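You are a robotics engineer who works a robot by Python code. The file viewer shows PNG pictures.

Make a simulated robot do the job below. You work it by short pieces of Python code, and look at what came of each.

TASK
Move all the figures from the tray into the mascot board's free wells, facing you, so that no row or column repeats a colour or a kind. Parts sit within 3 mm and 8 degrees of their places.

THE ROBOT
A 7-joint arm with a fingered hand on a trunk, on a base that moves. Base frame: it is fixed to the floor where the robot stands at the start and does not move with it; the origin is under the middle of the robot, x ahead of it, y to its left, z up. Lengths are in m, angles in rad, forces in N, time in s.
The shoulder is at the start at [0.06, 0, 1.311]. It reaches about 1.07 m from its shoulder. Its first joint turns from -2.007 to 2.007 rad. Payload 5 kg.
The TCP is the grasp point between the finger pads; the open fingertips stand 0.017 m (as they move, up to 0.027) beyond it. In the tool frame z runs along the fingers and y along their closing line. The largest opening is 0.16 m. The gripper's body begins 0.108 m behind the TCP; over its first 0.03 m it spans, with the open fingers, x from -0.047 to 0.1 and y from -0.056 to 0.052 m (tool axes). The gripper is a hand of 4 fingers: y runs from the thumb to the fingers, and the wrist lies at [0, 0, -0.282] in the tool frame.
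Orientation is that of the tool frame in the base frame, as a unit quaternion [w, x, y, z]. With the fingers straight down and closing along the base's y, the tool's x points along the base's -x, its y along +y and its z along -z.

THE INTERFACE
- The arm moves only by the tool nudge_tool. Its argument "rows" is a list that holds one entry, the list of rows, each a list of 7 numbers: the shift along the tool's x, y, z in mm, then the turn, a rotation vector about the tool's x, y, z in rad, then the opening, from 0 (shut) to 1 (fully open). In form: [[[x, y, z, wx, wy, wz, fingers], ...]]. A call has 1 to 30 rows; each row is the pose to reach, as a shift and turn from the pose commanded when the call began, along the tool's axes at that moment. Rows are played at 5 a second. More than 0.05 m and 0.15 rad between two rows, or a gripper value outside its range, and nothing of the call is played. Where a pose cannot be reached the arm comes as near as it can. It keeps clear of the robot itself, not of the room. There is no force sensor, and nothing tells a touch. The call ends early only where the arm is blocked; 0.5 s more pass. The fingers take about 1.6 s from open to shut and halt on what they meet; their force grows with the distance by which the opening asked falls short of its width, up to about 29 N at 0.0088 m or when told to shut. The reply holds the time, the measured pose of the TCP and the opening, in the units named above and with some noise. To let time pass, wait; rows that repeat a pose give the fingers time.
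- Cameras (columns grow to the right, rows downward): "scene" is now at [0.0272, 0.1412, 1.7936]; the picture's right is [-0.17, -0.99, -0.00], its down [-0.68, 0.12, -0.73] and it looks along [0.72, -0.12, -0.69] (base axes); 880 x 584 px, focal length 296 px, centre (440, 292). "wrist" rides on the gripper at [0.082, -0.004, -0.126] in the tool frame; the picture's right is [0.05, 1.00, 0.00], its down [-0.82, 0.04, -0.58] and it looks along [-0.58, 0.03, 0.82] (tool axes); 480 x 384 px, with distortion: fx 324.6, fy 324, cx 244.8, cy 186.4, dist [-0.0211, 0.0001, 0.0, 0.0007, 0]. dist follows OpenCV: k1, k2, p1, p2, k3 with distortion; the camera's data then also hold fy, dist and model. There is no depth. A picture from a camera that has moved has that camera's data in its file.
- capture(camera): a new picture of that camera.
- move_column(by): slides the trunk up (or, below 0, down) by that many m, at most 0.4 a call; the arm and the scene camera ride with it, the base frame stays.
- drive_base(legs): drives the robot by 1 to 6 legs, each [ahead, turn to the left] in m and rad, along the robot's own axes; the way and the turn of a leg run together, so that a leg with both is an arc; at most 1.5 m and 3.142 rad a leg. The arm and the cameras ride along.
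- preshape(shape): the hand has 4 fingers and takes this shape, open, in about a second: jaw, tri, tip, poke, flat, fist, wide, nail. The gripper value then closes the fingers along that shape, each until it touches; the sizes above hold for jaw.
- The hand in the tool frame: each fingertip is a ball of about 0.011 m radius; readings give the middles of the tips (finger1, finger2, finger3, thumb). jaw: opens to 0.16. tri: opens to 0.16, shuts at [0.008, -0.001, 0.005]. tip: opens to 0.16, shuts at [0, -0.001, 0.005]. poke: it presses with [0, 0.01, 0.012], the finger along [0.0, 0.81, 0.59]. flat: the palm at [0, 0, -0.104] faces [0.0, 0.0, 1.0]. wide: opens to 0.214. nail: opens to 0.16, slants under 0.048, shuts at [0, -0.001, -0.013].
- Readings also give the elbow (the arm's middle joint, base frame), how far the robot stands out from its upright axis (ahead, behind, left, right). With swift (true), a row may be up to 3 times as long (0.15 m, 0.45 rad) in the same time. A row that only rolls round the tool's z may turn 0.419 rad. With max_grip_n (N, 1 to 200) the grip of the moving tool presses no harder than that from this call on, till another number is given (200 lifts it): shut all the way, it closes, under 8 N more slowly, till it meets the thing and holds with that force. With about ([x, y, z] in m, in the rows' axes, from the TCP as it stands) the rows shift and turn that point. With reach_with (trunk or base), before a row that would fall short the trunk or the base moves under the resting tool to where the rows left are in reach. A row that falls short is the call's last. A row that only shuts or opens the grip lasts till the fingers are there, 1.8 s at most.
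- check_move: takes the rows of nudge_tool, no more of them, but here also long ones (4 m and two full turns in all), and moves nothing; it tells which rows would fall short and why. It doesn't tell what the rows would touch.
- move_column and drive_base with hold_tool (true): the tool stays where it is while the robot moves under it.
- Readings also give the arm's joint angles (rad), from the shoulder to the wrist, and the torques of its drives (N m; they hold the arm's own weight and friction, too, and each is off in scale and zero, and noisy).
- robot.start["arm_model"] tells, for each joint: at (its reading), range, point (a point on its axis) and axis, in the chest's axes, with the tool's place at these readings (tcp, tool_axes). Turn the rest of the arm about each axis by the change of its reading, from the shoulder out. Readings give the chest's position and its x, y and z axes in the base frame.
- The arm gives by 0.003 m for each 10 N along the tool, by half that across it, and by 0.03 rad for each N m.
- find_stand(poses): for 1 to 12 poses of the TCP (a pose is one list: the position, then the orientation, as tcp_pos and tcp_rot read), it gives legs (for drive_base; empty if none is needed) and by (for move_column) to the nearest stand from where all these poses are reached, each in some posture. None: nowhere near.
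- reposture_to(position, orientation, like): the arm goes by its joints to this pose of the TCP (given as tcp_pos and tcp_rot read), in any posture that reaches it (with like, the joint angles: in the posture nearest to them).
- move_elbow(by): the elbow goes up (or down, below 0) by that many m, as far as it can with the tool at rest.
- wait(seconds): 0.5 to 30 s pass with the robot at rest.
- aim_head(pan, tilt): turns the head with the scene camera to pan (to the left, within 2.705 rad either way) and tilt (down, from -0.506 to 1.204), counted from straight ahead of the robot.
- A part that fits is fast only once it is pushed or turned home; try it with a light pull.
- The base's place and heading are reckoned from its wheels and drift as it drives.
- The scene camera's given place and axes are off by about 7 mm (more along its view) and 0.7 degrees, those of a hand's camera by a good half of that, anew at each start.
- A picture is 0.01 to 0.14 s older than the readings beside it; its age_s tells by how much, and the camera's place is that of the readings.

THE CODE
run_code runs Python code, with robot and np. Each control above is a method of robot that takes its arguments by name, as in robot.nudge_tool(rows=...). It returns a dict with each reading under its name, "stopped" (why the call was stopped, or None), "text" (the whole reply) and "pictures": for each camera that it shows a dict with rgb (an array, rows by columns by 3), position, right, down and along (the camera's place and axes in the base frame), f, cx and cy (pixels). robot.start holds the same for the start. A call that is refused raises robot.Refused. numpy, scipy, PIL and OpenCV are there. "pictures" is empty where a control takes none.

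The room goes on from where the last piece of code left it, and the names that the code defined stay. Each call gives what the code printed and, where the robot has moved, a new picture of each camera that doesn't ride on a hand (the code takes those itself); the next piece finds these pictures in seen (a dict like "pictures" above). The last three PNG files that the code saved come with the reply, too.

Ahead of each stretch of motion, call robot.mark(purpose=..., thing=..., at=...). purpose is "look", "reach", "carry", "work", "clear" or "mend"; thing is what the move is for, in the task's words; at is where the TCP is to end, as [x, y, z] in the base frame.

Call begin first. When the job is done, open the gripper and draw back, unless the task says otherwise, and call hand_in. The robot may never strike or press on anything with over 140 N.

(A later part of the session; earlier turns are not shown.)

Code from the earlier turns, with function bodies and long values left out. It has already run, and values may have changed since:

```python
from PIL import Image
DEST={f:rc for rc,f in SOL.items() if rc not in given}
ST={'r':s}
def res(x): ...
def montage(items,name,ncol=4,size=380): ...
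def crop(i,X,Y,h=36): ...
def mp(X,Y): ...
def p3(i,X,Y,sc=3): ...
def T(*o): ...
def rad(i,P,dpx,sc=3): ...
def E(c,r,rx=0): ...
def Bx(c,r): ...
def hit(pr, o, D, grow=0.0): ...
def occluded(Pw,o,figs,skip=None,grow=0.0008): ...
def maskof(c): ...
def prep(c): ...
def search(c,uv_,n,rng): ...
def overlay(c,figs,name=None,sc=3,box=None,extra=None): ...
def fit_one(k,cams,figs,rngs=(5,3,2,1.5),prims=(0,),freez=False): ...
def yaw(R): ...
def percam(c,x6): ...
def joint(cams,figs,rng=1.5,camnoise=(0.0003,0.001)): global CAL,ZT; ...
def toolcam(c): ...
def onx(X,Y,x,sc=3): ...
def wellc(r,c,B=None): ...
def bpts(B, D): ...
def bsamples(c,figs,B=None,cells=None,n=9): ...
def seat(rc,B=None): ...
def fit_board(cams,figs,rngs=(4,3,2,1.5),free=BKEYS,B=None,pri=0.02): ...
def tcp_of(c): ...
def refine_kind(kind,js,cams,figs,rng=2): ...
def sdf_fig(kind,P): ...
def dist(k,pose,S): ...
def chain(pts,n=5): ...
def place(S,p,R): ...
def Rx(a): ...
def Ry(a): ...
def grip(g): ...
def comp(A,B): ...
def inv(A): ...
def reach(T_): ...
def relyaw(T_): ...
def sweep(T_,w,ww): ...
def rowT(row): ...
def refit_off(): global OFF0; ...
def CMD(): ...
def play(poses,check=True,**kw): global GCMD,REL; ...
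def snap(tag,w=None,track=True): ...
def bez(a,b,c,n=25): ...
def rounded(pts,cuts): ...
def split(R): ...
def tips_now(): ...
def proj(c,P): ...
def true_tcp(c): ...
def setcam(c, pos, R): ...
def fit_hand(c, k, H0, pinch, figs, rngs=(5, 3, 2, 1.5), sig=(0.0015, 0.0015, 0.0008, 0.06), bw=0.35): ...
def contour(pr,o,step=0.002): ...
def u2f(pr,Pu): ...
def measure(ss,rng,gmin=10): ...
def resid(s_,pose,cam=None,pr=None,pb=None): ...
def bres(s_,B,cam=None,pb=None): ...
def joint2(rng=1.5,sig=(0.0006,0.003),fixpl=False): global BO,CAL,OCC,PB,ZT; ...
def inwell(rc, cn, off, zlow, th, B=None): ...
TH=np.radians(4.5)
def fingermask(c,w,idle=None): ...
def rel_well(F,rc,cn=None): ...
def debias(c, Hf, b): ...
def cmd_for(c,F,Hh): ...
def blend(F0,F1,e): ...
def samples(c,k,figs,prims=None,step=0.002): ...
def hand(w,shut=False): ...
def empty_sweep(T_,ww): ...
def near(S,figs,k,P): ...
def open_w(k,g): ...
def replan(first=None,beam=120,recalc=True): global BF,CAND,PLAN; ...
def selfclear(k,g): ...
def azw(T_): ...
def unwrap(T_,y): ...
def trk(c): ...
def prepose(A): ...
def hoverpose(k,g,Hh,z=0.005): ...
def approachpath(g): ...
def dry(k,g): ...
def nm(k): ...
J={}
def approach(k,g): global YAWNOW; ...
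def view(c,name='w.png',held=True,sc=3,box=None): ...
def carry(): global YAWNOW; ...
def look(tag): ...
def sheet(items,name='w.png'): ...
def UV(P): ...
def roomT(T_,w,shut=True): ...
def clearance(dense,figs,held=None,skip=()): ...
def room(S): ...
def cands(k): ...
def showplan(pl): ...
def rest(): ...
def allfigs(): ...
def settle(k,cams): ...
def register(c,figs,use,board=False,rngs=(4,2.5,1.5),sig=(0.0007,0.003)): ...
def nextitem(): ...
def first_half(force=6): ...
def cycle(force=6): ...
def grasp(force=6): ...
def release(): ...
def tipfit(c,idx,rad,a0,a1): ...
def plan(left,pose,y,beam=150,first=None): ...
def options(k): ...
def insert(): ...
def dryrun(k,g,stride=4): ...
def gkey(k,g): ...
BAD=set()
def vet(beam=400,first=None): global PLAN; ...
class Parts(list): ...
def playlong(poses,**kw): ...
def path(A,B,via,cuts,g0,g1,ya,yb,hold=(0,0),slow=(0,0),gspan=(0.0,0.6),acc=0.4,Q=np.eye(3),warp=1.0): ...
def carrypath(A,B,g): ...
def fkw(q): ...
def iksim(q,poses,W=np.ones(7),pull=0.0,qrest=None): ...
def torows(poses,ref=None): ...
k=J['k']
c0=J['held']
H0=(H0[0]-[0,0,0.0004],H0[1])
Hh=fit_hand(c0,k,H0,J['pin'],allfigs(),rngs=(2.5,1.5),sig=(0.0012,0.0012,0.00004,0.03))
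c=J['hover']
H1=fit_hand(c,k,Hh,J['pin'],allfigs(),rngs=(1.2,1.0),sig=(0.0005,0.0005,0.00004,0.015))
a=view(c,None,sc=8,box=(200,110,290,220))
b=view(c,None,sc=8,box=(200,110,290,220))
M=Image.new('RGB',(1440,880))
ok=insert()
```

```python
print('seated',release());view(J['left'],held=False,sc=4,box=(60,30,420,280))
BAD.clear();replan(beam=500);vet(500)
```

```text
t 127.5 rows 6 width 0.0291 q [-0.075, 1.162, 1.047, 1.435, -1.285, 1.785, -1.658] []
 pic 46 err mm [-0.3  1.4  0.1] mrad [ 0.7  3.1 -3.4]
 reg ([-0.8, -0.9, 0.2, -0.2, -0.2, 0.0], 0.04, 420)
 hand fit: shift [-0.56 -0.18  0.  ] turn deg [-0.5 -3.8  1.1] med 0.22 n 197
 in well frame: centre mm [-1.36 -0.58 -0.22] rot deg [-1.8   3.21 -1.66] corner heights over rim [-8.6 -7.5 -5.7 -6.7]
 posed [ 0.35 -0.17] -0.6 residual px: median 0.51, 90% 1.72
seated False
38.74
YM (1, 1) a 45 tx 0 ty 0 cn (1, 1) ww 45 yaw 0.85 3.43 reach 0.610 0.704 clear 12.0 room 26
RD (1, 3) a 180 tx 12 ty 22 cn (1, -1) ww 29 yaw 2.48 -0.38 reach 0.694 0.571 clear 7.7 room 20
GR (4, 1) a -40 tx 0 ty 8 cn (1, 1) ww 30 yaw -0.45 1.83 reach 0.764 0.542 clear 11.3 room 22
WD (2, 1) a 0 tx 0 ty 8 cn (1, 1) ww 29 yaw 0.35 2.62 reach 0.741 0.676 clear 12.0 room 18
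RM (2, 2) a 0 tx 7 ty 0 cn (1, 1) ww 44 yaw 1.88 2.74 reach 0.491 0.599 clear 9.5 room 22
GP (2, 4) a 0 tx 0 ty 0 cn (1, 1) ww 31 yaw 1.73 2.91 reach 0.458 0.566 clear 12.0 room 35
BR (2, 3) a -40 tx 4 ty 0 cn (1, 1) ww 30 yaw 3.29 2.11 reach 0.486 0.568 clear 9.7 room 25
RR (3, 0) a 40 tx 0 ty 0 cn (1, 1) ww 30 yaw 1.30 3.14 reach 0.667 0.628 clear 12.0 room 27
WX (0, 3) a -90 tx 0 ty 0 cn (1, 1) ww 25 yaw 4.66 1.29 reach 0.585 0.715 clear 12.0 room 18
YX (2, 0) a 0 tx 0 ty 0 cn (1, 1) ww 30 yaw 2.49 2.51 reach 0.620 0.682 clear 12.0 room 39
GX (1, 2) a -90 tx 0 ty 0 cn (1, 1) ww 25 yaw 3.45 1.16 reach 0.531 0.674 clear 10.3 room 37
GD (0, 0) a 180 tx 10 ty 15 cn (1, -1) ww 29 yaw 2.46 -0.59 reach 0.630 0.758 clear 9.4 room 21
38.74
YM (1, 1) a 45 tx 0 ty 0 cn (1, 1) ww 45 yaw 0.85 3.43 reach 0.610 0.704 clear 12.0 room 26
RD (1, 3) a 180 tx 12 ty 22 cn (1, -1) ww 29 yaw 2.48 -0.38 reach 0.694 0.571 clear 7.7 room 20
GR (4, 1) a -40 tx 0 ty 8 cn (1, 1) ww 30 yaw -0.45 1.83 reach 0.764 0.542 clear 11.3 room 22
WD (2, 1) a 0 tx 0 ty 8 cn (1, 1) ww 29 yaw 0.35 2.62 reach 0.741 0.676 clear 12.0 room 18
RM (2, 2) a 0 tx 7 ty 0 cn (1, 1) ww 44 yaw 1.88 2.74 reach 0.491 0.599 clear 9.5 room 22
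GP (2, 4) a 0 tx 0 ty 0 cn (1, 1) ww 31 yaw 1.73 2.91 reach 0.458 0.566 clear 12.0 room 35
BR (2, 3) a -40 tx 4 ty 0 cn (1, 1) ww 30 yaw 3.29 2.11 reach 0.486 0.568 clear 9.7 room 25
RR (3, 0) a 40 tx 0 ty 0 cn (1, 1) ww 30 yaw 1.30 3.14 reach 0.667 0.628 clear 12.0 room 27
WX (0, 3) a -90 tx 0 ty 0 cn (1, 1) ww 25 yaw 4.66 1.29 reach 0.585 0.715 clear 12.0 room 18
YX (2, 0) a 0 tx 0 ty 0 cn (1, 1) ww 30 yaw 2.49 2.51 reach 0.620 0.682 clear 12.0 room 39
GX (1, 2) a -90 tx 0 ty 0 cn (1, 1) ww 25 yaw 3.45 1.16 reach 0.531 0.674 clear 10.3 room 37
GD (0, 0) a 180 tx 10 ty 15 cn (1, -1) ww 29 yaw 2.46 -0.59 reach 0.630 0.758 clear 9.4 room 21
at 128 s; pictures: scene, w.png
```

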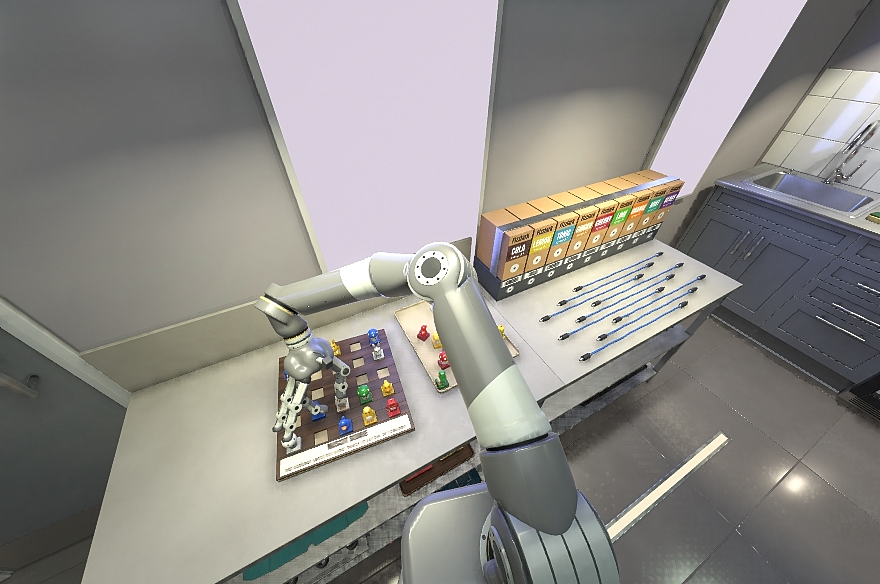

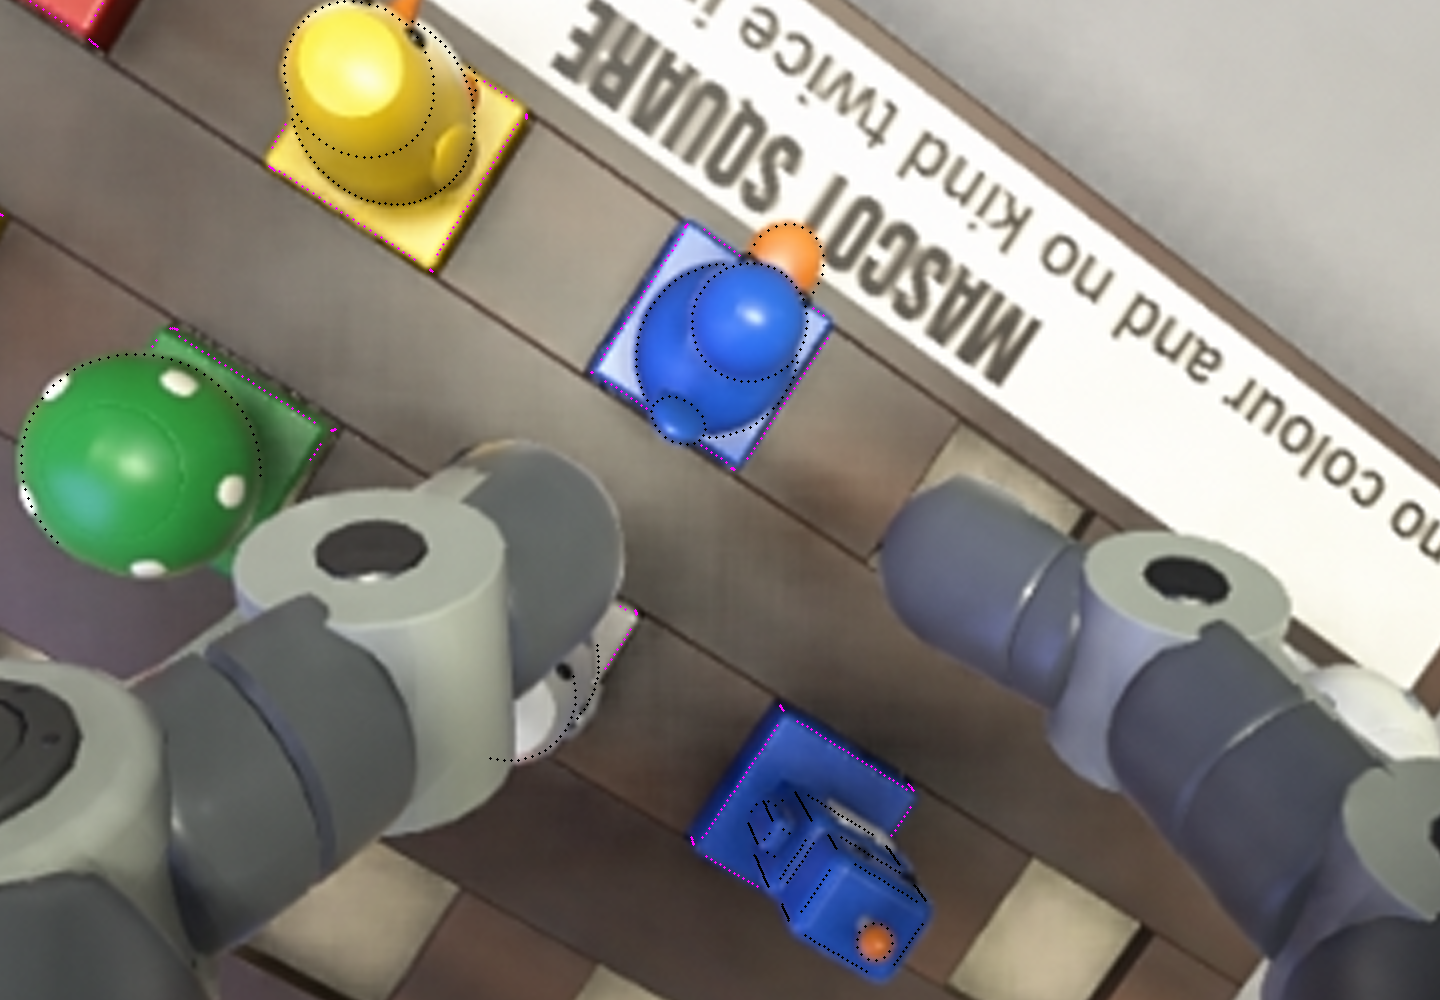

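```python
def rest():
    ok=carry();print('carry',ok,round(J['dH'],1));ok=ok and J['dH']<2.5
    if ok:
        ok=insert();print('insert',ok)
        if ok: ok=release();print('seated',ok)
    sheet(['held','hover','down','left']);return ok
cycle()
```

```text
YM dry: every row is in reach | rows 23 28 | clear (0.0254, 'BX', 54) (0.022, 'WR', 171)
t 132.6 rows 23 width 0.0443 q [0.489, 0.958, 0.812, 1.566, -1.108, 1.145, 0.93] []
 pic 47 err mm [ 0.3 -0.9  1.2] mrad [ 0.1  2.  -1.2]
 reg ([-0.1, 1.0, -0.4, 1.1, -0.9, 1.6], 0.07, 428)
 seen {'YM': (0.1, -0.4, 0.1, 80), 'WX': (0.3, -1.4, 0.07, 96), 'GD': (0.1, 0.3, 0.04, 64), 'YX': (0.1, -0.8, 0.04, 39), 'BR': (0.0, -0.1, 0.09, 58), 'GX': (0.1, -0.0, 0.05, 93)}
approach True
 descent clear (0.0053, 'YM', 93)
t 135.6 rows 8 width 0.0308 q [0.464, 1.049, 0.77, 1.557, -1.155, 1.063, 0.993] []
 tips [[0.0306, 0.1139, -0.0073], [0.0001, 0.0258, 0.0059], [-0.0305, 0.1113, -0.0043], [0.0007, -0.0287, 0.0042]]
 pic 48 err mm [0.7 0.7 1.4] mrad [ 2.  -0.   0.6]
 reg ([-0.4, -0.8, -0.6, 0.6, 0.9, 1.0], 0.08, 294)
 pinch point in tool [ 0.  -0.9  5.4]
 hand fit: shift [-0.17 -0.29 -0.  ] turn deg [-1.5  0.4 -1. ] med 0.06 n 196
grasp True
 clear (0.0218, 'WR', 168)
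t 141.7 rows 28 width 0.0308 q [-0.122, 1.23, 1.012, 1.319, -1.477, 1.241, -1.597] []
 tips [[0.0291, 0.0954, 0.0036], [0.0001, 0.0258, 0.0059], [-0.0298, 0.098, 0.0041], [0.0007, -0.0287, 0.0042]]
 pic 49 err mm [ 0.4 -0.8  1.1] mrad [-3.6 -3.7 -1.8]
 reg ([0.2, 0.4, -1.2, -0.4, 1.3, 0.7], 0.07, 238)
 hand fit: shift [-0.08  0.17 -0.01] turn deg [-0.2  0.1  0.8] med 0.11 n 177
 in well frame: centre mm [-1.76 -1.05 14.35] rot deg [-4.44  4.41 -0.84] corner heights over rim [ 4.8  7.5 10.   7.4]
carry True 0.9
 clear (0.016, 'BP', 8)
t 143.8 rows 9 width 0.0307 q [-0.222, 1.279, 0.958, 1.152, -1.442, 1.386, -1.752] []
 pic 50 err mm [0.6 1.  0.1] mrad [-2.5 -1.3  1.1]
 reg ([-1.0, -0.9, 0.2, 3.2, -0.4, 0.2], 0.08, 251)
 hand fit: shift [ 0.04  0.29 -0.02] turn deg [ 1.1 -1.9 -0.1] med 0.14 n 111
 in well frame: centre mm [ 0.25 -0.7   0.09] rot deg [-0.75  2.    0.28] corner heights over rim [-7.6 -7.2 -6.  -6.5]
insert True
t 146.3 rows 6 width 0.0444 q [-0.201, 1.187, 0.995, 1.171, -1.421, 1.473, -1.799] []
 pic 51 err mm [-1.  -1.2 -0.7] mrad [-1.6 -1.6  3.2]
 reg ([-0.0, -0.2, -0.2, 1.1, -1.4, -0.9], 0.05, 332)
 hand fit: shift [ 0.03  0.89 -0.  ] turn deg [ 0.   0.1 -0.4] med 0.13 n 150
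 in well frame: centre mm [ 0.66 -0.58 -0.02] rot deg [ 0.09 -0.05  0.38] corner heights over rim [-6.9 -6.9 -7.  -6.9]
 posed [ 0.66 -0.65] 0.5 residual px: median 0.19, 90% 0.77
seated True
at 146 s; pictures: scene, w0.png, w.png
```

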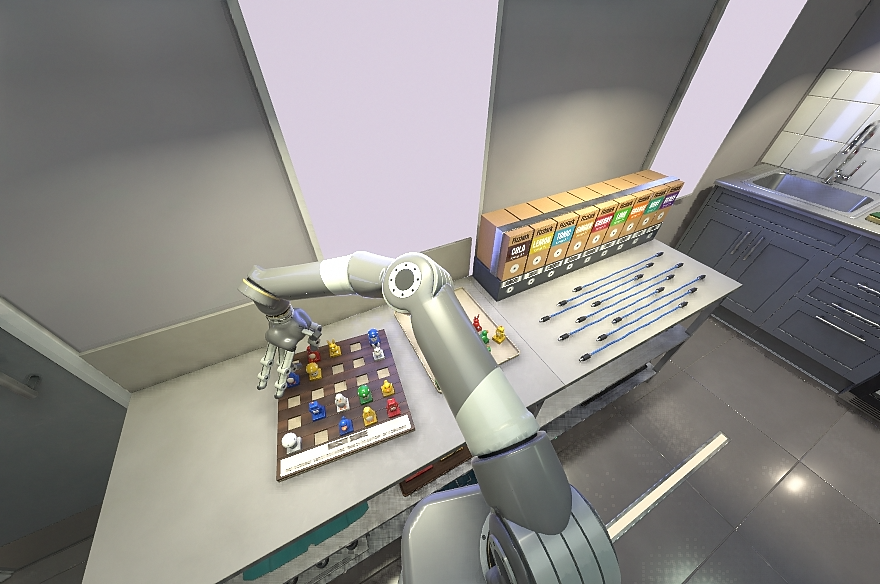

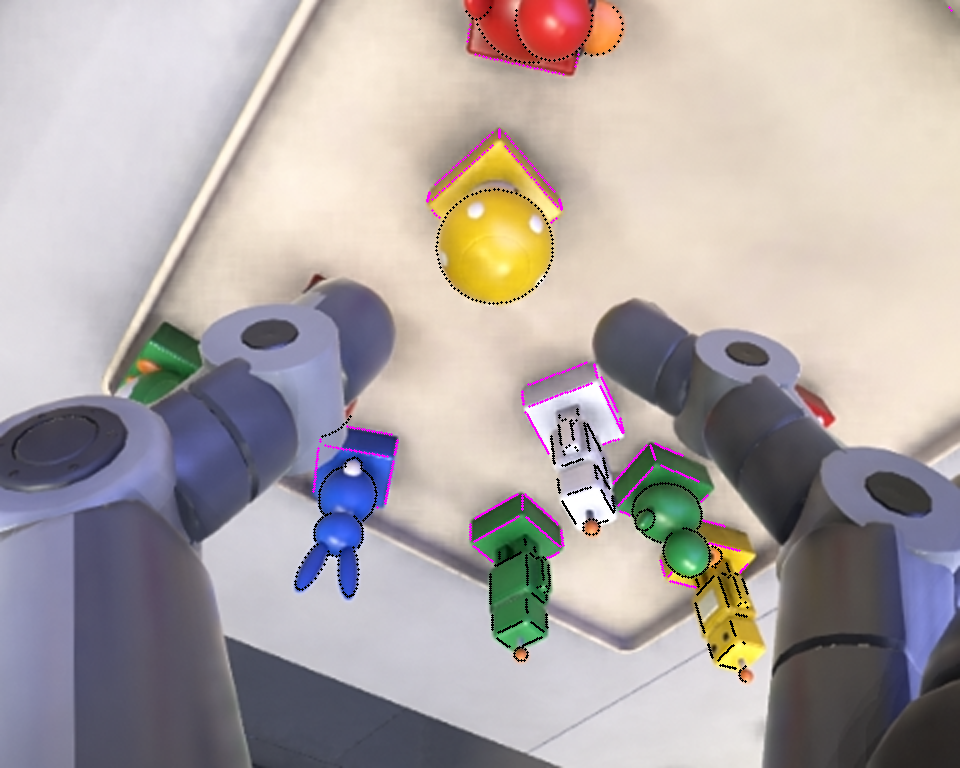

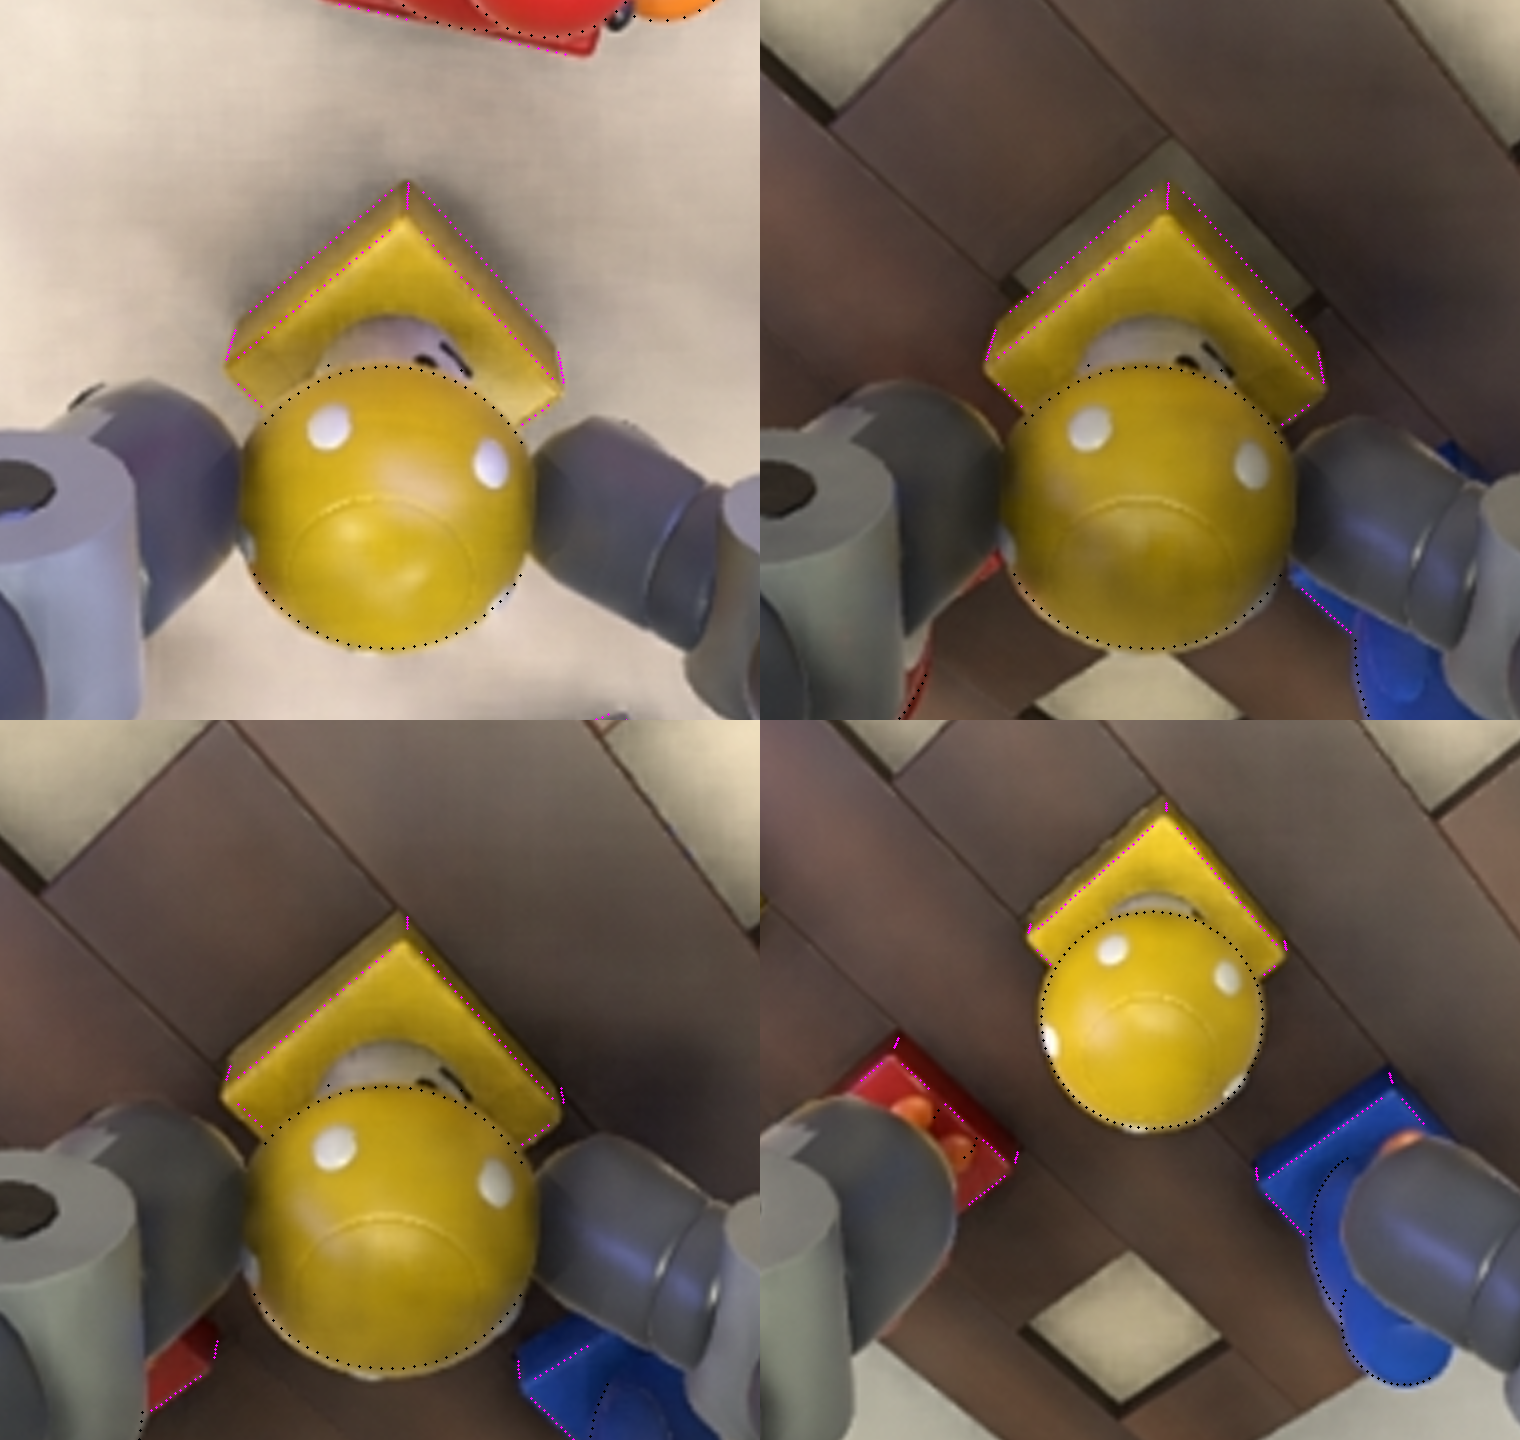

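```python
ok=first_half()
if ok: J['Hheld']=J['H'];ok=carry();print('carry',ok,J['dH'])
sheet(['held','hover'])
```

```text
RD dry: every row is in reach | rows 15 21 | clear (0.0234, 'WR', 132) (0.0198, 'WR', 297)
t 149.9 rows 15 width 0.0311 q [0.581, 1.288, 1.03, 1.143, -1.012, 1.442, -0.986] []
 pic 52 err mm [ 0.9 -0.8  0.9] mrad [ 1.4 -3.1  1.5]
 reg ([-0.4, 1.0, -0.6, 1.6, 1.3, -2.0], 0.1, 286)
 seen {'RD': (0.0, 0.0, 0.19, 63), 'WD': (0.5, -1.8, 0.1, 72), 'GR': (0.0, -0.0, 0.05, 92), 'WX': (0.5, 0.5, 0.03, 25), 'RM': (0.0, -0.1, 0.08, 52)}
approach True
 descent clear (0.0054, 'RD', 99)
t 152.7 rows 8 width 0.0185 q [0.56, 1.367, 1.021, 1.171, -1.037, 1.337, -0.915] []
 tips [[0.0303, 0.1155, -0.0073], [-0.0005, 0.0185, 0.0061], [-0.0302, 0.1105, -0.0048], [0.0008, -0.0215, 0.0041]]
 pic 53 err mm [-0.  -0.5  0.3] mrad [-0.4 -2.1  0.8]
 reg ([-0.0, -0.2, 0.5, 0.8, 0.5, -0.3], 0.1, 107)
 pinch point in tool [ 0.3 -0.4  5.9]
 hand fit: shift [ 0.15 -0.12 -0.  ] turn deg [ 0.2 -0.2  0.5] med 0.11 n 154
grasp True
 clear (0.0203, 'WR', 225)
t 157.2 rows 20 width 0.0177 q [-0.613, 0.82, 0.11, 1.751, -1.346, 0.691, 2.833] []
 tips [[0.03, 0.0943, 0.0041], [-0.0005, 0.0185, 0.0061], [-0.0296, 0.0958, 0.0043], [0.0006, -0.0204, 0.004]]
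 pic 54 err mm [-0.1  0.8  0.9] mrad [-1.5  0.1  4.2]
 reg ([0.1, -1.2, -0.7, -0.8, 0.1, -0.5], 0.05, 358)
 hand fit: shift [-0.02  0.01  0.  ] turn deg [ 1.6 -0.3  0.2] med 0.06 n 142
 in well frame: centre mm [-1.03  0.53 14.61] rot deg [3.13 4.14 0.64] corner heights over rim [7.4 5.6 8.  9.8]
carry True 1.603826117301932
at 157 s; pictures: scene, w0.png, w.png
```

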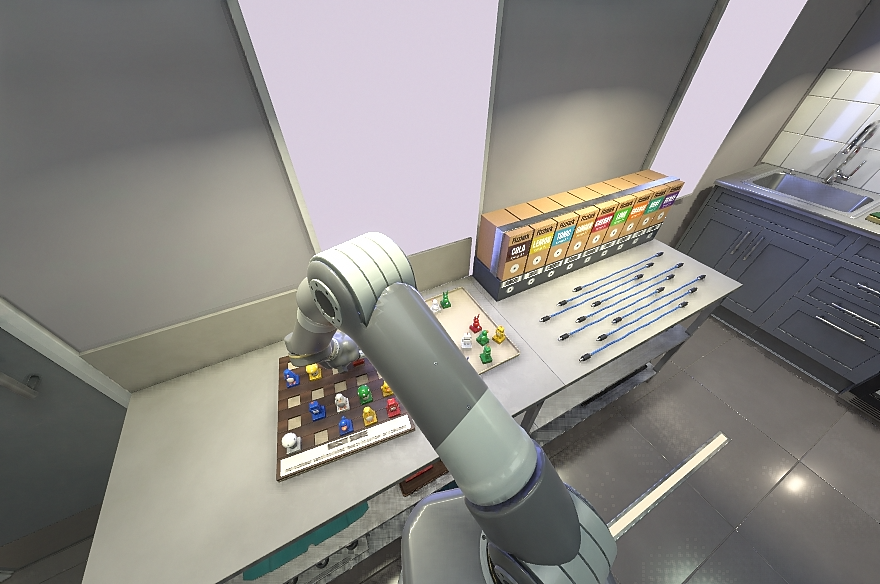

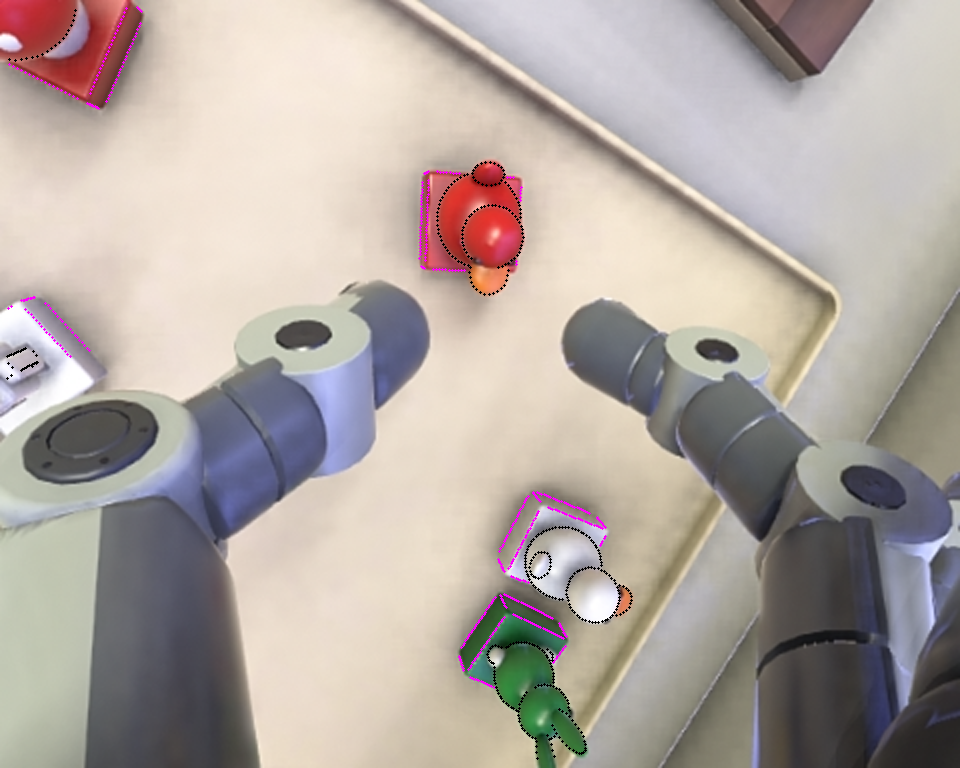

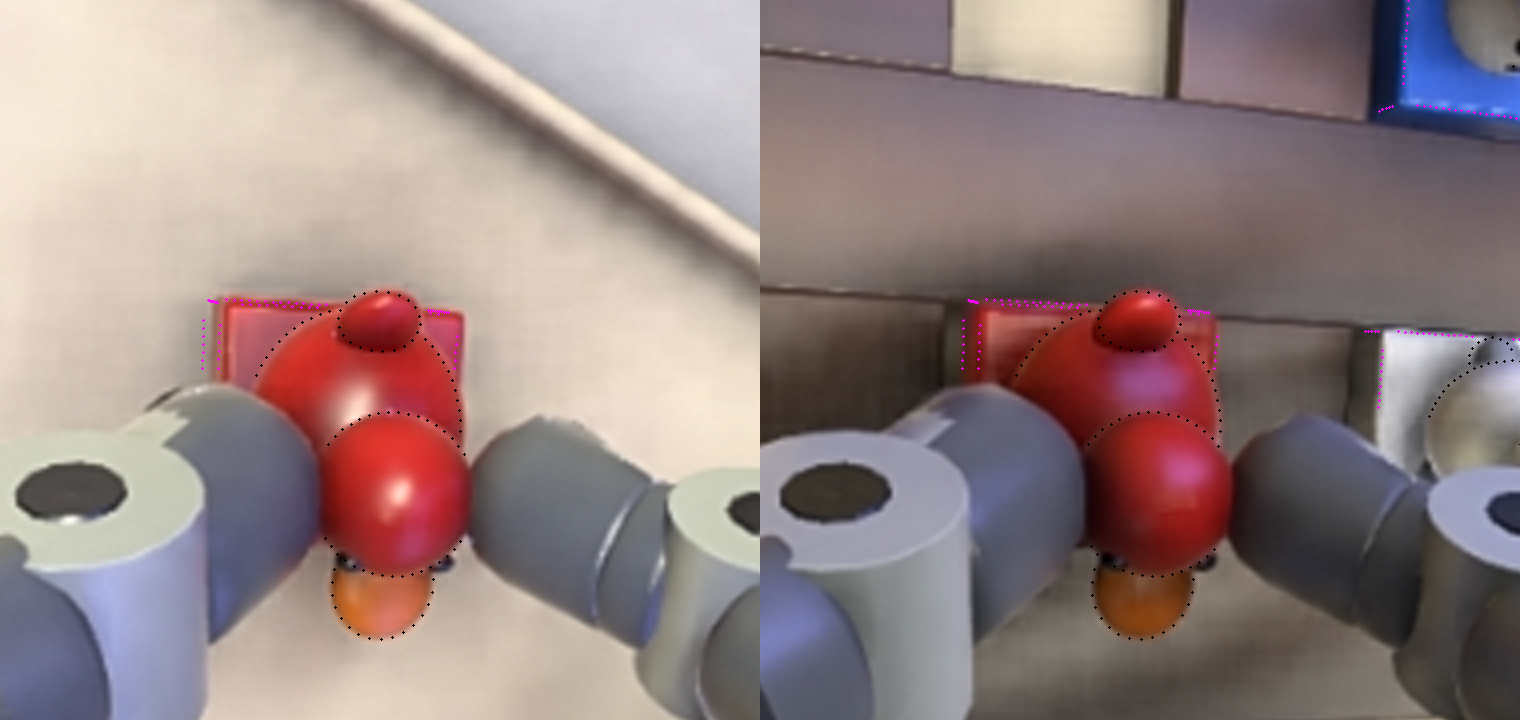

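```python
def insert():
    k,g,c=J['k'],J['g'],J['hover'];rc=DEST[k];cn=g['cn']
    seq=[(-0.0012,0.0022,1),(-0.0011,-0.0006,1),(-0.0008,-0.0019,1),(0.0003,-0.0024,1),(0.0012,-0.0029,0.92),(0.0013,-0.0038,0.65),(0.0011,-0.0051,0.33),(0.0008,-0.0065,0.1),(0.0005,-0.0074,0)]
    poses=[(*cmd_for(c,inwell(rc,cn,o,z,TH*t),J['H']),0.0) for o,z,t in seq]
    cl=clearance(poses,allfigs(),(k,J['H'],J['w']));print(' clear',cl);assert cl[0]>0.003
    play(poses);ok=look('down');T_=J['T']
    return ok and abs(T_[0][2])<0.002 and np.abs(T_[0][:2]).max()<0.0018 and T_[1][2,2]>np.cos(np.radians(4))
def finish():
    ok=insert();print('insert',ok)
    if ok: ok=release();print('seated',ok)
    sheet(['down','left']);return ok
finish()
```

```text
clear (0.0091, 'WR', 7)
t 159.3 rows 9 width 0.0178 q [-0.522, 0.846, 0.18, 1.709, -1.239, 0.679, 2.71] []
 pic 55 err mm [-0.6  0.7  1.4] mrad [ 3.  -1.3 -2.2]
 reg ([0.1, -1.1, -0.3, -2.7, -1.3, -1.8], 0.05, 336)
 hand fit: shift [ 0.11  0.44 -0.  ] turn deg [0.5 0.9 1.5] med 0.05 n 108
 in well frame: centre mm [-0.18 -0.77  0.78] rot deg [-1.22  1.25 -1.4 ] corner heights over rim [-6.9 -6.1 -5.4 -6.1]
insert True
t 161.5 rows 6 width 0.0294 q [-0.539, 0.693, 0.222, 1.789, -1.171, 0.773, 2.625] []
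 pic 56 err mm [-1.5  1.1  0.4] mrad [-2.8  1.6  0.5]
 reg ([0.5, -1.2, -0.5, -2.8, -2.5, -1.3], 0.05, 518)
 hand fit: shift [-0.14 -0.35 -0.  ] turn deg [0.6 1.1 0.8] med 0.09 n 169
 in well frame: centre mm [-0.17 -0.54 -0.13] rot deg [-0.81  1.15 -0.22] corner heights over rim [-7.6 -7.1 -6.5 -7. ]
 posed [ 0.2  -0.07] -0.4 residual px: median 0.24, 90% 0.91
seated True
at 162 s; pictures: scene, w.png
```

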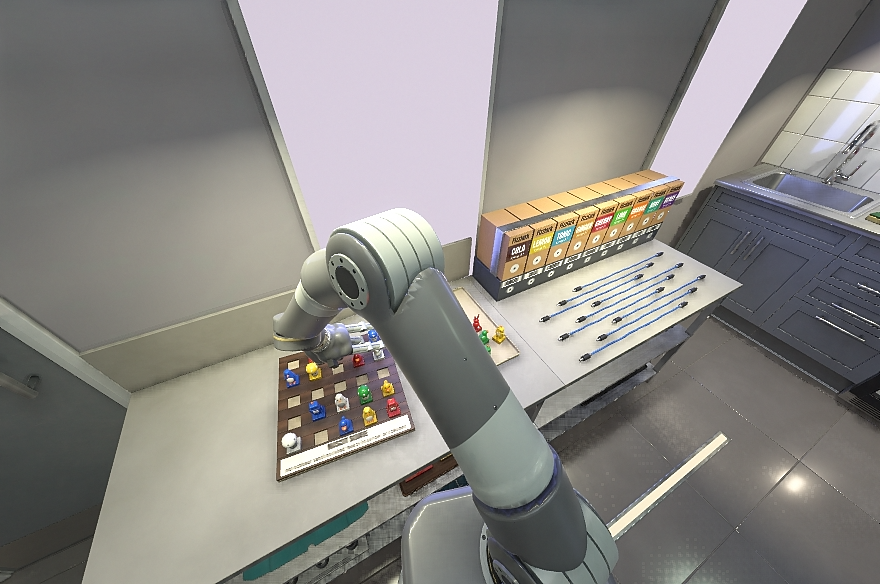

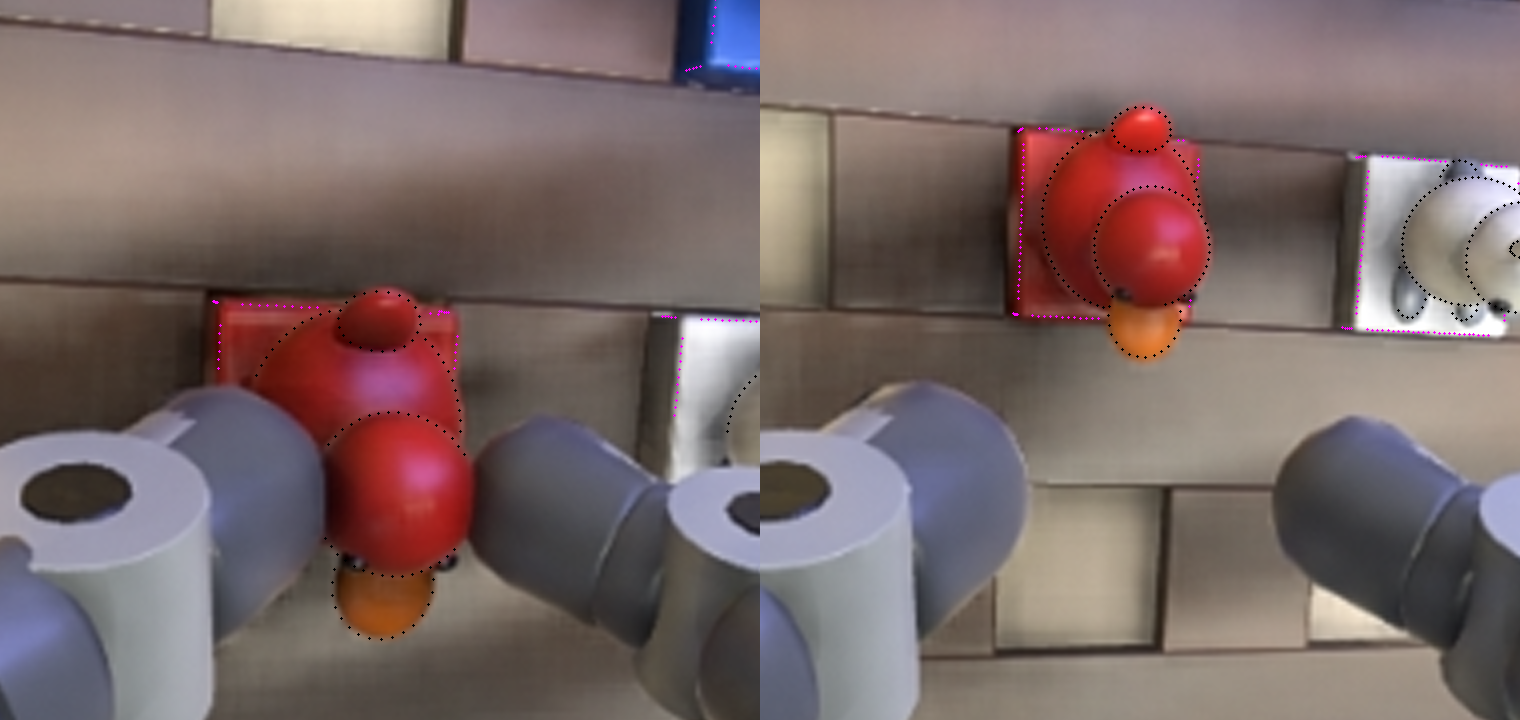

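```python
ok=first_half();view(J['held' if 'held' in J else 'pre'],held='held' in J,sc=5,box=(130,50,380,260))
```

```text
GR dry: every row is in reach | rows 13 27 | clear (0.0218, 'GR', 297) (0.0148, 'WD', 0)
t 164.6 rows 13 width 0.0323 q [0.133, 1.208, 0.309, 0.757, -0.749, 1.286, 1.808] []
 pic 57 err mm [-1.2 -0.2  0. ] mrad [1.  0.5 4.3]
 reg ([-0.8, 0.1, -0.1, -1.3, -1.4, -0.5], 0.1, 325)
 seen {'WD': (0.4, 0.0, 0.04, 51), 'GR': (0.2, -0.1, 0.21, 87), 'WX': (1.7, 2.4, 0.23, 47), 'RM': (0.1, -0.3, 0.04, 90), 'BR': (0.1, -0.2, 0.04, 59)}
approach True
 descent clear (0.0054, 'GR', 96)
t 167.8 rows 8 width 0.0157 q [0.115, 1.326, 0.293, 0.653, -0.737, 1.258, 1.801] []
 tips [[0.03, 0.112, -0.0049], [0.0002, 0.0183, 0.0059], [-0.03, 0.1102, -0.003], [0.0, -0.0207, 0.0041]]
 pic 58 err mm [-0.7  0.4  0.2] mrad [ 2.9 -0.4  5.2]
 reg ([-0.3, -0.2, 0.0, -0.3, 0.5, 0.4], 0.06, 3)
 pinch point in tool [ 0.2 -0.6  5.3]
 hand fit: shift [-0.25 -0.88 -0.  ] turn deg [ 0.7 -0.7  1. ] med 0.06 n 157
grasp True
at 168 s; pictures: scene, w0.png, w.png
```

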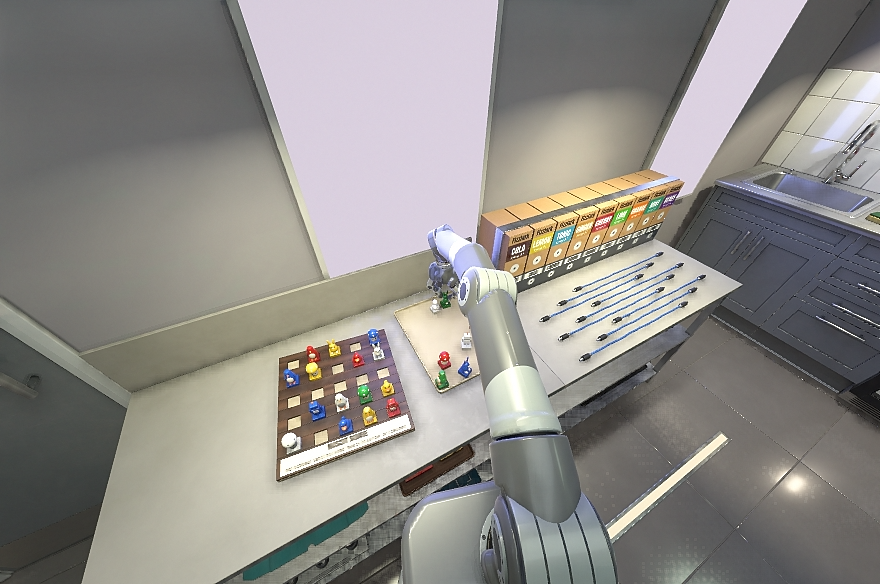

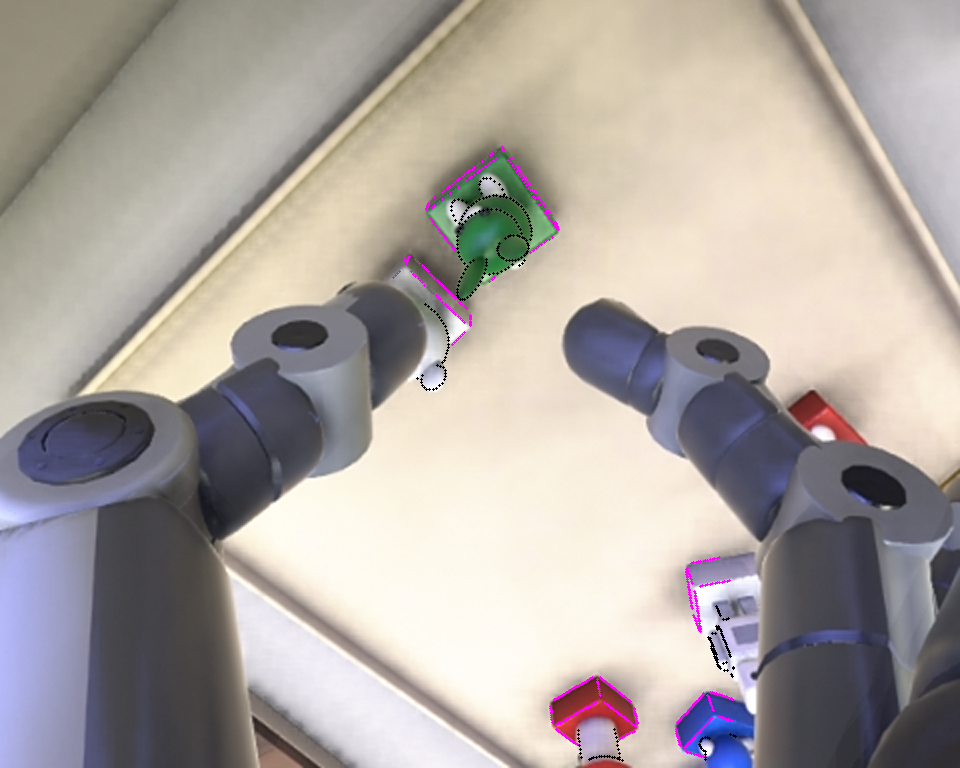

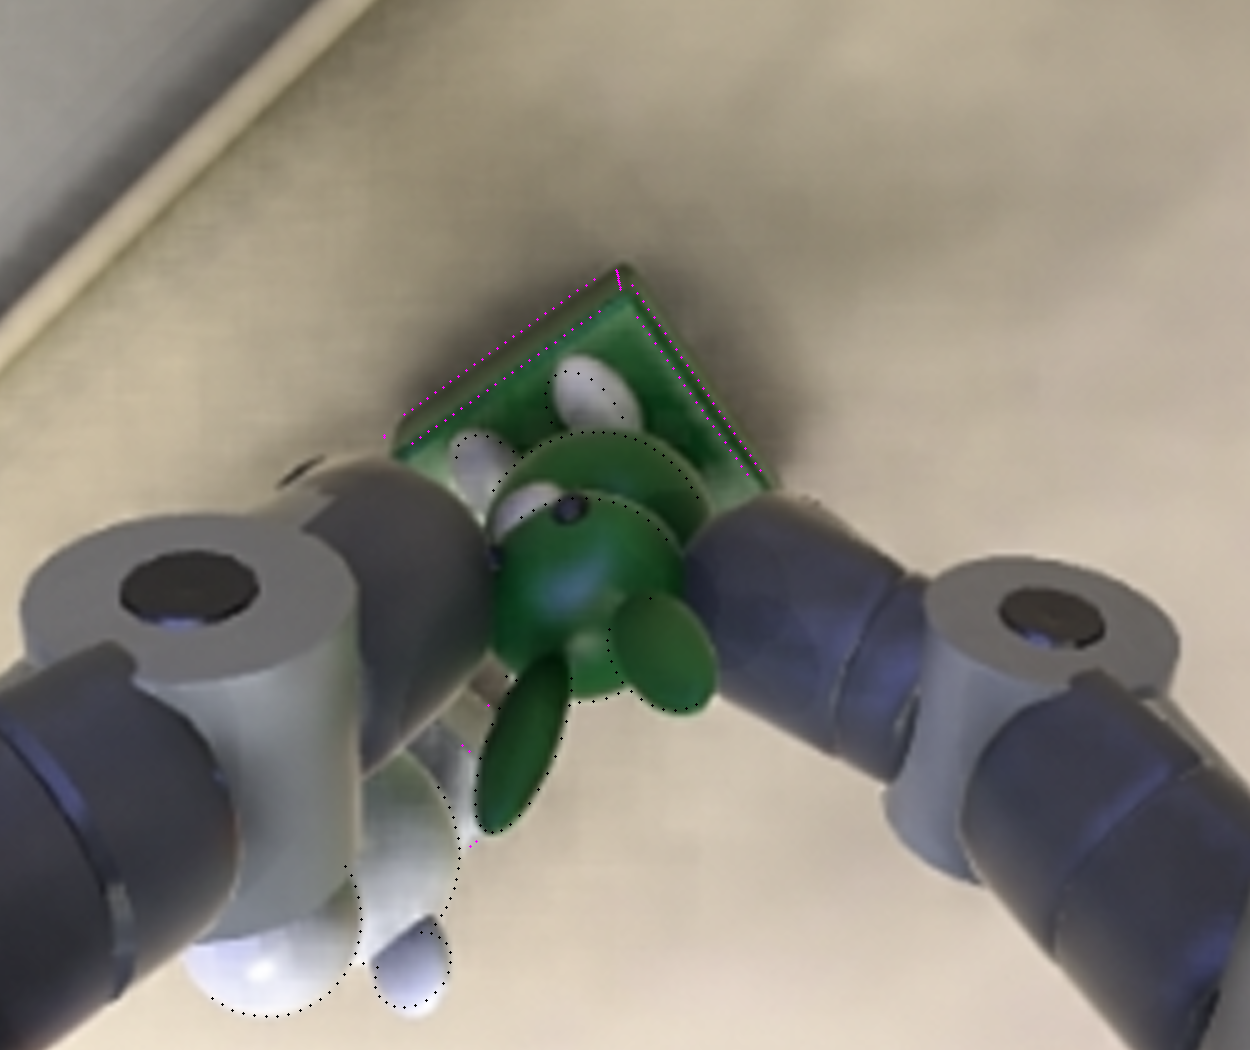

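```python
J['Hheld']=J['H'];ok=carry();print('carry',ok,J['dH']);view(J['hover'],sc=8,box=(170,70,320,220))
```

```text
clear (0.013, 'WD', 0)
t 173.8 rows 27 width 0.0157 q [-0.023, 0.948, 0.949, 1.944, -1.166, 0.801, 0.202] []
 tips [[0.0299, 0.0948, 0.004], [0.0002, 0.0183, 0.0059], [-0.0296, 0.0962, 0.0034], [0.0, -0.0207, 0.0041]]
 pic 59 err mm [ 0.9 -1.   0.7] mrad [ 0.7  0.1 -1.5]
 reg ([-0.5, 1.2, -1.0, 3.9, 3.3, -0.3], 0.05, 350)
 hand fit: shift [ 0.24 -0.14  0.  ] turn deg [ 0.3 -1.2  0.7] med 0.05 n 122
 in well frame: centre mm [-1.39 -1.   14.09] rot deg [-3.73  4.88 -0.87] corner heights over rim [4.7 6.9 9.7 7.5]
carry True 1.3804203917877114
at 174 s; pictures: scene, w.png
```

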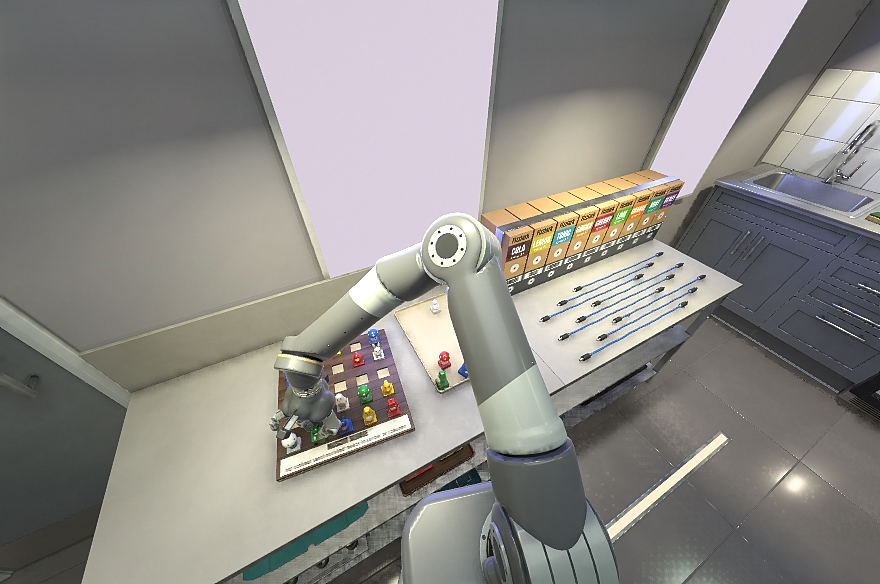

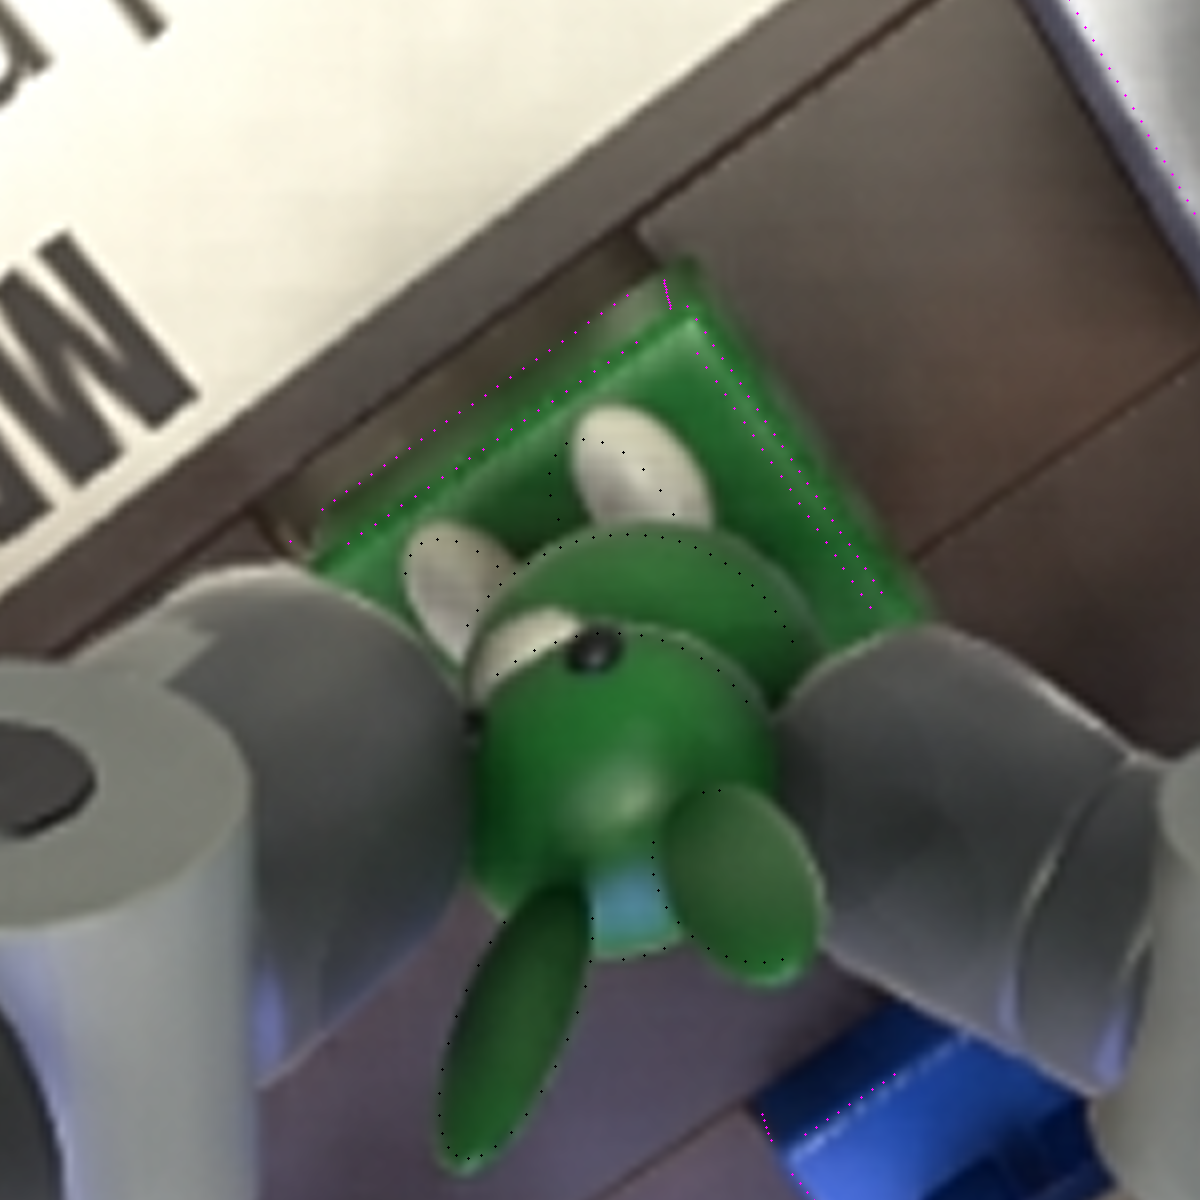

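```python
def chroma(c,col):
    im=c['rgb'].astype(float);R_,G_,B_=im[...,0],im[...,1],im[...,2]
    f={'G':G_-(R_+B_)/2,'R':R_-(G_+B_)/2,'B':B_-(R_+G_)/2,'Y':(R_+G_)/2-B_}[col]/(im.mean(2)+25)
    f=np.clip(f*260+60,0,255);d=dict(c);d['rgb']=np.dstack([f]*3).astype(np.uint8);d.pop('sm',None);return d
k=J['k'];c=J['hover'];cg=chroma(c,'G')
H0=comp(inv(J['held']['tcp']),J['from']);H0=(H0[0]-[0,0,0.0004],H0[1])
for nm_,cc_ in(('held',chroma(J['held'],'G')),('hover',cg)):
    Hx=fit_hand(cc_,k,H0,J['pin'],allfigs(),rngs=(3,2,1.5),sig=(0.0012,0.0012,0.00004,0.04));rel_well(comp(c['tcp'],Hx),DEST[k])
rel_well(comp(c['tcp'],H0),DEST[k]);rel_well(comp(c['tcp'],J['Hheld']),DEST[k])
J['H']=Hx;a=view(cg,None,sc=8,box=(195,90,300,220));b=view(c,None,sc=8,box=(195,90,300,220))
M=Image.new('RGB',(1680,1040));M.paste(a,(0,0));M.paste(b,(840,0));M.save('w.png')
```

```text
hand fit: shift [ 0.33 -0.36  0.  ] turn deg [-0.  -0.8  0.8] med 0.18 n 172
 in well frame: centre mm [-1.4  -2.96 14.3 ] rot deg [-5.2   4.74 -0.07] corner heights over rim [ 4.5  7.5 10.3  7.2]
 hand fit: shift [ 0.2  -0.63  0.  ] turn deg [ 0.1 -1.   0.9] med 0.15 n 151
 in well frame: centre mm [-1.43 -2.49 14.25] rot deg [-4.98  4.86 -0.12] corner heights over rim [ 4.5  7.4 10.2  7.3]
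 in well frame: centre mm [-1.42 -3.54 14.29] rot deg [-5.75  4.21  0.82] corner heights over rim [ 4.5  7.8 10.3  6.9]
 in well frame: centre mm [-1.13 -1.8  14.07] rot deg [-4.7   4.24 -0.12] corner heights over rim [4.5 7.3 9.8 7. ]
at 174 s; pictures: w.png
```

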